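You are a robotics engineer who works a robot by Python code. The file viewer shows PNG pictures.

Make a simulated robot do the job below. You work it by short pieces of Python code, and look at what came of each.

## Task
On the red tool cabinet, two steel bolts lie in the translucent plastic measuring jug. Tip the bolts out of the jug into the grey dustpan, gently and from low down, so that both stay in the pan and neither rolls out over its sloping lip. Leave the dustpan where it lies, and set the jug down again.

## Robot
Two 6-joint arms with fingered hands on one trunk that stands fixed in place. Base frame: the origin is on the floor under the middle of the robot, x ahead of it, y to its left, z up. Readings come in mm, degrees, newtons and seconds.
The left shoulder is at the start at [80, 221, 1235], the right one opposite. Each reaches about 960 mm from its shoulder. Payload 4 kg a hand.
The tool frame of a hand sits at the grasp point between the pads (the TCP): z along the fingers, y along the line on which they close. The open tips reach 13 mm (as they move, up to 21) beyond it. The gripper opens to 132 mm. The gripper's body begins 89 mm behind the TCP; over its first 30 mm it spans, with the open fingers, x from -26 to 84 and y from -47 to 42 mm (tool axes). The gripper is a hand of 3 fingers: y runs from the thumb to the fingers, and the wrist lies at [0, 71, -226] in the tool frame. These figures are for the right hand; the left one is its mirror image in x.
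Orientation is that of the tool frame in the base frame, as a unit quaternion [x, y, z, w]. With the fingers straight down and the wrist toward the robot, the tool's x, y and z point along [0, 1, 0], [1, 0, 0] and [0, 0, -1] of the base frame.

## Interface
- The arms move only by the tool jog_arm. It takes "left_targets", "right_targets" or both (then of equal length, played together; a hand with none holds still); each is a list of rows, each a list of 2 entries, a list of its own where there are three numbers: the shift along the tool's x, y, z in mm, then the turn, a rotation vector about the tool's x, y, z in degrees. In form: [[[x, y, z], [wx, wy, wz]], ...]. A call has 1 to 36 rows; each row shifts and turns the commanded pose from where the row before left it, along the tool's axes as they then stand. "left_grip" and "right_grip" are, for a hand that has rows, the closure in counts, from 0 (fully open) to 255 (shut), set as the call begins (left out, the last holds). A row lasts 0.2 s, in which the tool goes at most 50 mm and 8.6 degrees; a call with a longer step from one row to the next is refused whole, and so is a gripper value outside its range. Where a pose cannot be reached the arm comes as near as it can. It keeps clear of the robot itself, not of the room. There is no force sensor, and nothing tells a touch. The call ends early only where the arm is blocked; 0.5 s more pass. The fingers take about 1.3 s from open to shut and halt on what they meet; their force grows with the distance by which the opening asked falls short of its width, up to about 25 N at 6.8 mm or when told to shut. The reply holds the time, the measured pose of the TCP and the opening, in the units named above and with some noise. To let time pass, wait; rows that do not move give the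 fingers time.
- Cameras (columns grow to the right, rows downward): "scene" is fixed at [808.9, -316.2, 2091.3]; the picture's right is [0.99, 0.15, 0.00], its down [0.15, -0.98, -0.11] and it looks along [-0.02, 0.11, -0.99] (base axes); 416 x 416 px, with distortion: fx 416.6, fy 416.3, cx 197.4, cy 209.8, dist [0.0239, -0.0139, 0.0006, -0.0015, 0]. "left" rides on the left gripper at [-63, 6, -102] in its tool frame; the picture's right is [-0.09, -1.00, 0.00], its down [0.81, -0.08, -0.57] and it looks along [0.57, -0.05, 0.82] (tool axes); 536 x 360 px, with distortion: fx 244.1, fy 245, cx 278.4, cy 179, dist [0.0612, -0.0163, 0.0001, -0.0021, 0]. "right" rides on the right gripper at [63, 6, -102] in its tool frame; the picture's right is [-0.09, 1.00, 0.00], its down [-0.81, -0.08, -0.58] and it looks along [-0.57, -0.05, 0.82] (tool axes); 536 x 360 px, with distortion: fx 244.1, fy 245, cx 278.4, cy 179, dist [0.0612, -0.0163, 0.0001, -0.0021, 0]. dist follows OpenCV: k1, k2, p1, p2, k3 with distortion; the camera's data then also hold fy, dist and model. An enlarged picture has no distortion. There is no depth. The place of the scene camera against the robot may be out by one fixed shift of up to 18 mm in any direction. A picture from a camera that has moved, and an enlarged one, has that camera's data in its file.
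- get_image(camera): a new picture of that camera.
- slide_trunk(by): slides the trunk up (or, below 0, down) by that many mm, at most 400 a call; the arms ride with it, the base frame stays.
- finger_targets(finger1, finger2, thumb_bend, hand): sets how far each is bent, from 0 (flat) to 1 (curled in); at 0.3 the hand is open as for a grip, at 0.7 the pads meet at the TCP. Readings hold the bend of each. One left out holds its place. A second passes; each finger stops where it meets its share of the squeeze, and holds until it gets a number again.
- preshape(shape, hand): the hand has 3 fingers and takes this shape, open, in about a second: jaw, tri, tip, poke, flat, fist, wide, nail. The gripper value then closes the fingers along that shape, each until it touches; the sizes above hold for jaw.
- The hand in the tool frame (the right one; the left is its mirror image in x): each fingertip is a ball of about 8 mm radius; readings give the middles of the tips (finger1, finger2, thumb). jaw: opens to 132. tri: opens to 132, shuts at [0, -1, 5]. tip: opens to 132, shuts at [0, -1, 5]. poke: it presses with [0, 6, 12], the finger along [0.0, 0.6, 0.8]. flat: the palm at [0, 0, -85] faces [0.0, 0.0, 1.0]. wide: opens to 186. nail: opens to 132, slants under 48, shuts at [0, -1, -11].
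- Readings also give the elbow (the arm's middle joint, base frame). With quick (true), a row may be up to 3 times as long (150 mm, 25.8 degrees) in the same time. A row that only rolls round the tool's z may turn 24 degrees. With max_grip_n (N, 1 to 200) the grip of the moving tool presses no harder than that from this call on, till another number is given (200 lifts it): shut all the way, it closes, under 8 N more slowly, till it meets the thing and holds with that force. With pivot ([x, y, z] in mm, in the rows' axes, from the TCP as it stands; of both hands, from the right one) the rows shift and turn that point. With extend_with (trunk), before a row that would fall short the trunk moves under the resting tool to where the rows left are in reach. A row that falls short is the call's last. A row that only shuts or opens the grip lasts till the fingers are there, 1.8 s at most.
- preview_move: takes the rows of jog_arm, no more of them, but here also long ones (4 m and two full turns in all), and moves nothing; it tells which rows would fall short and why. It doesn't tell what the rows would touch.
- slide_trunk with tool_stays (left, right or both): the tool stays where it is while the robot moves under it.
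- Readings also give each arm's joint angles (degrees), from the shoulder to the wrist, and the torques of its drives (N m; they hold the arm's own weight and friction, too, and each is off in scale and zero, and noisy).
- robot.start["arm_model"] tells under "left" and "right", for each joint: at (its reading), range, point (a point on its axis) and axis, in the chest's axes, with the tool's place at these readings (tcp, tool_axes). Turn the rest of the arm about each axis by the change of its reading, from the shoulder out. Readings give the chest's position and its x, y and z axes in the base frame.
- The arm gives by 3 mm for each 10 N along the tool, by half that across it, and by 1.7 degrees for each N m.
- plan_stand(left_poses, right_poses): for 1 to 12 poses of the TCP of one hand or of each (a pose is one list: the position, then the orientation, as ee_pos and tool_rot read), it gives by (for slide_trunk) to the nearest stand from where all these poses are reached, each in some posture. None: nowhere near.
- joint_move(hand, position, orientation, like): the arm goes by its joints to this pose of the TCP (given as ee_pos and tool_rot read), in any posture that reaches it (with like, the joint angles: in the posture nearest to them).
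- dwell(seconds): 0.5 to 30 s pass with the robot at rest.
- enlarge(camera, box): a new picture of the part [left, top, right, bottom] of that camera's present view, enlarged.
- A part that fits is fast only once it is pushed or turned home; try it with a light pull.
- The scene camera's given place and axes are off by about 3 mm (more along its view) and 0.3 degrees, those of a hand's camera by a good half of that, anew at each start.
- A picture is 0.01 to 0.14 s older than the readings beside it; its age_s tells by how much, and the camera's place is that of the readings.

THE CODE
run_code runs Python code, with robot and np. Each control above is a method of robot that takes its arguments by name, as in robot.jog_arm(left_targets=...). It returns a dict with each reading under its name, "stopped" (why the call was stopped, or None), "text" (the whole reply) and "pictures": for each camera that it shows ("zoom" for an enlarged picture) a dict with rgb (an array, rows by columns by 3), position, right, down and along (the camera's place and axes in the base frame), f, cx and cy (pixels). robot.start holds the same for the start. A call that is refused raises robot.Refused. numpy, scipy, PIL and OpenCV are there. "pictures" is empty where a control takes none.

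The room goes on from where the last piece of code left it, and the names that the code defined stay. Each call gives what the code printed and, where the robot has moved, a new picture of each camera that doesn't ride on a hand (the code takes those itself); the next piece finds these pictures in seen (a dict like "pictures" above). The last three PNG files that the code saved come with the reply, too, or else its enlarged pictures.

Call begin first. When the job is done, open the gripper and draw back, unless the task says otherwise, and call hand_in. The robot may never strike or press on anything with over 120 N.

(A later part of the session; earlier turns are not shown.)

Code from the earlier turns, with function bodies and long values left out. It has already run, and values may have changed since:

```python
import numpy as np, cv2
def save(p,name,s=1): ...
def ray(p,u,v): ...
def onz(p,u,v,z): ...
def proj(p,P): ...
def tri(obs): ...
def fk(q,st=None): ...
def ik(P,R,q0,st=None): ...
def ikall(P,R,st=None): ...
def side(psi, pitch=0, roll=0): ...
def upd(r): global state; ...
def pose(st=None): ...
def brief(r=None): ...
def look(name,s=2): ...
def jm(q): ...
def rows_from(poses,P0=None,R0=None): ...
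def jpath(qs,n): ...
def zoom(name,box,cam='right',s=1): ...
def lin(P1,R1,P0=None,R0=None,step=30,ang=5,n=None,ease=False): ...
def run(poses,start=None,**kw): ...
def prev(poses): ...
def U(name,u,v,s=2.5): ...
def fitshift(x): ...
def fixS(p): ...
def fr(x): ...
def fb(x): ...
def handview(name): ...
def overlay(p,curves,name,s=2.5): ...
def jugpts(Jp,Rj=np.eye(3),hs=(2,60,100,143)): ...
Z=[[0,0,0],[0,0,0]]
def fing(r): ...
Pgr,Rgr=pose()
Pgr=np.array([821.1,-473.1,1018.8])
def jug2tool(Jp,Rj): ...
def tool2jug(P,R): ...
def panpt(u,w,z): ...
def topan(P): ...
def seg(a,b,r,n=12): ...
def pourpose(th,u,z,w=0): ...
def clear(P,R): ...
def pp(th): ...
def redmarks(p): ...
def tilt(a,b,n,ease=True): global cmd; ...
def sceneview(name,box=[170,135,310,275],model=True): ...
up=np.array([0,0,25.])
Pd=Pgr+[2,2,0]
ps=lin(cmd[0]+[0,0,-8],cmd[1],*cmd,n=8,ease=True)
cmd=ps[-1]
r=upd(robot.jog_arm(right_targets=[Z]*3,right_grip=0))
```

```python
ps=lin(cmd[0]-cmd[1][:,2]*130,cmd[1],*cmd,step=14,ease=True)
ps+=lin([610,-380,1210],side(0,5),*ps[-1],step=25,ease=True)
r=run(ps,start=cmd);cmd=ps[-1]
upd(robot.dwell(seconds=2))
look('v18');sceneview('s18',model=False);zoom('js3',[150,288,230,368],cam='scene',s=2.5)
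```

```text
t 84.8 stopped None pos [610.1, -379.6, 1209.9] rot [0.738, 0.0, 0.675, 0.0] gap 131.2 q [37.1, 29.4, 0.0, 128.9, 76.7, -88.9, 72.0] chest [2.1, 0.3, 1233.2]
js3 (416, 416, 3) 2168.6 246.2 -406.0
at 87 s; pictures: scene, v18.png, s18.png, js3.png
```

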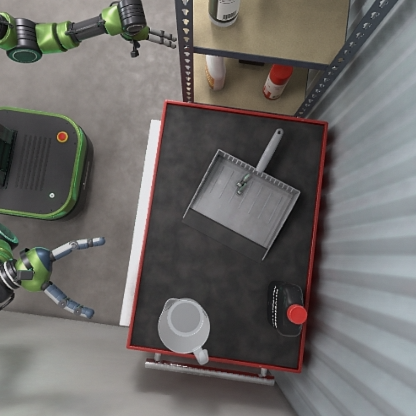

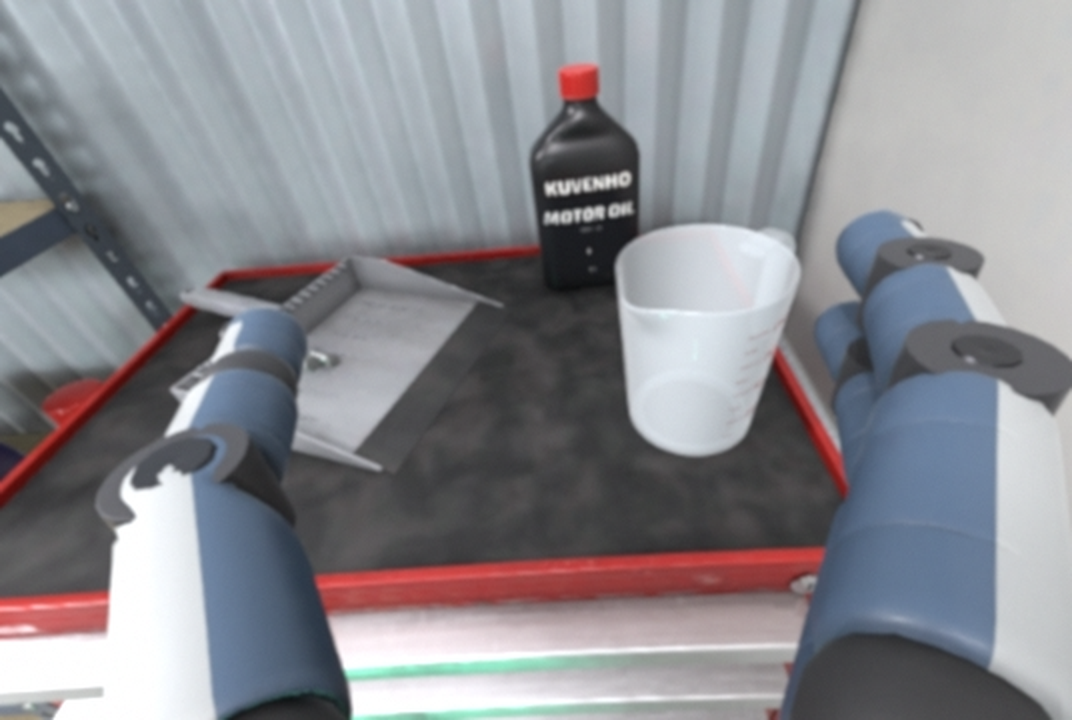

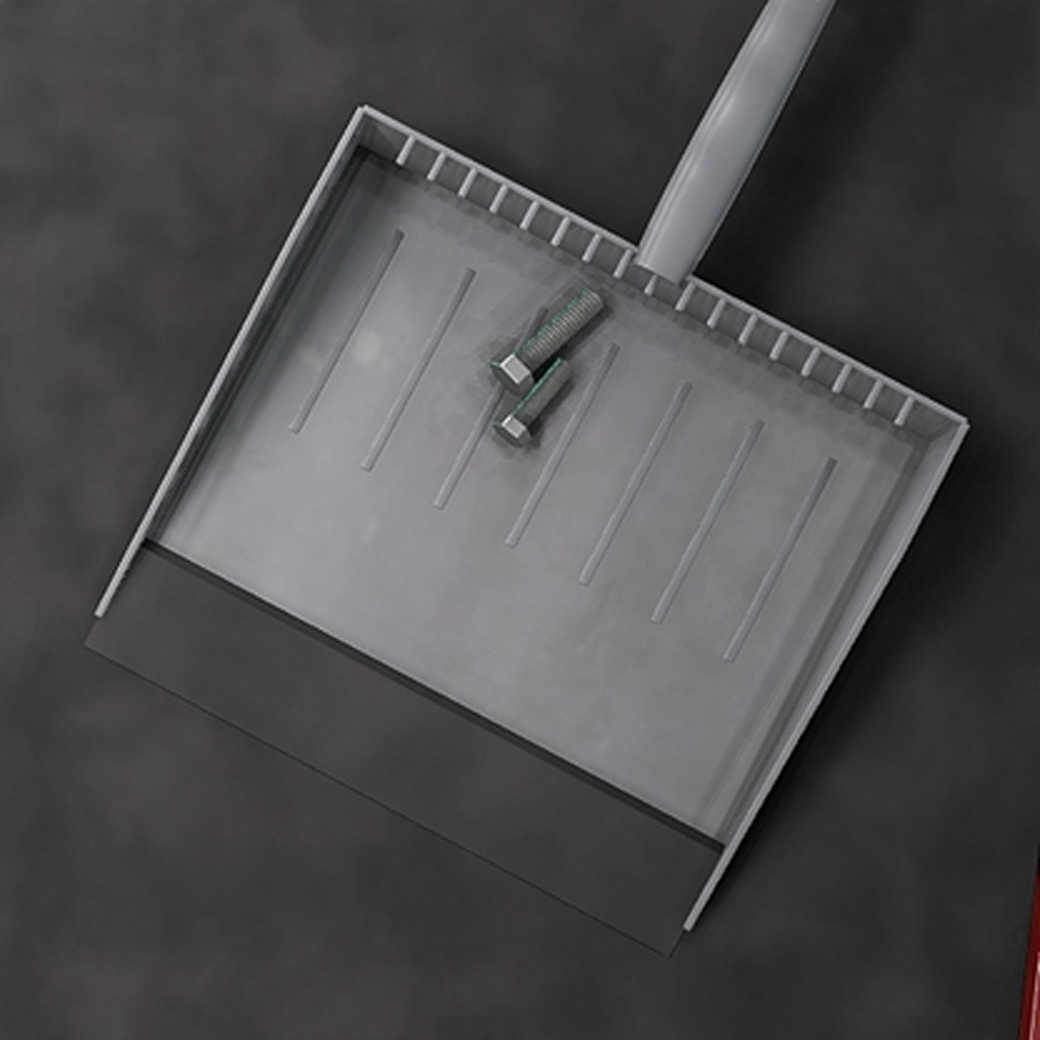

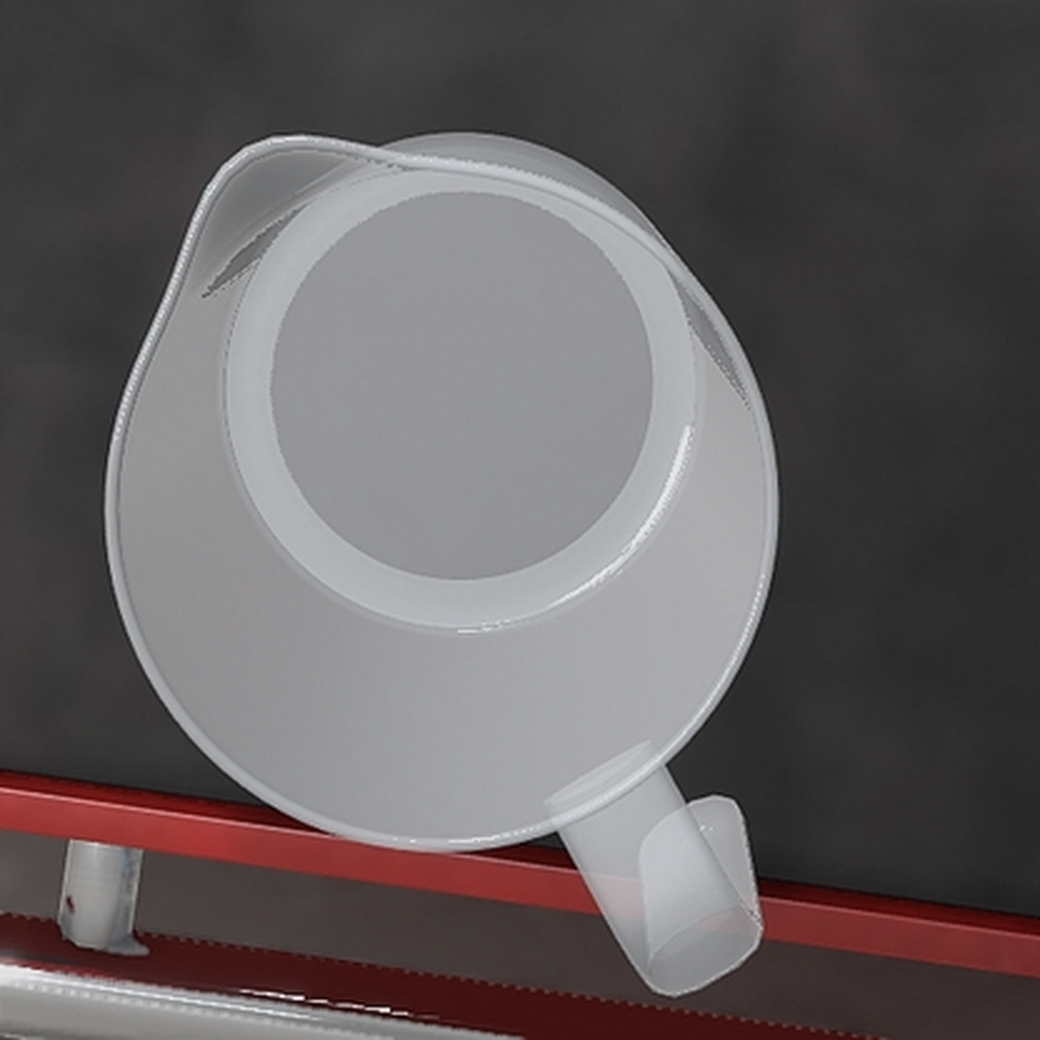

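Request:
hand_in()

```text
Handed in.
```

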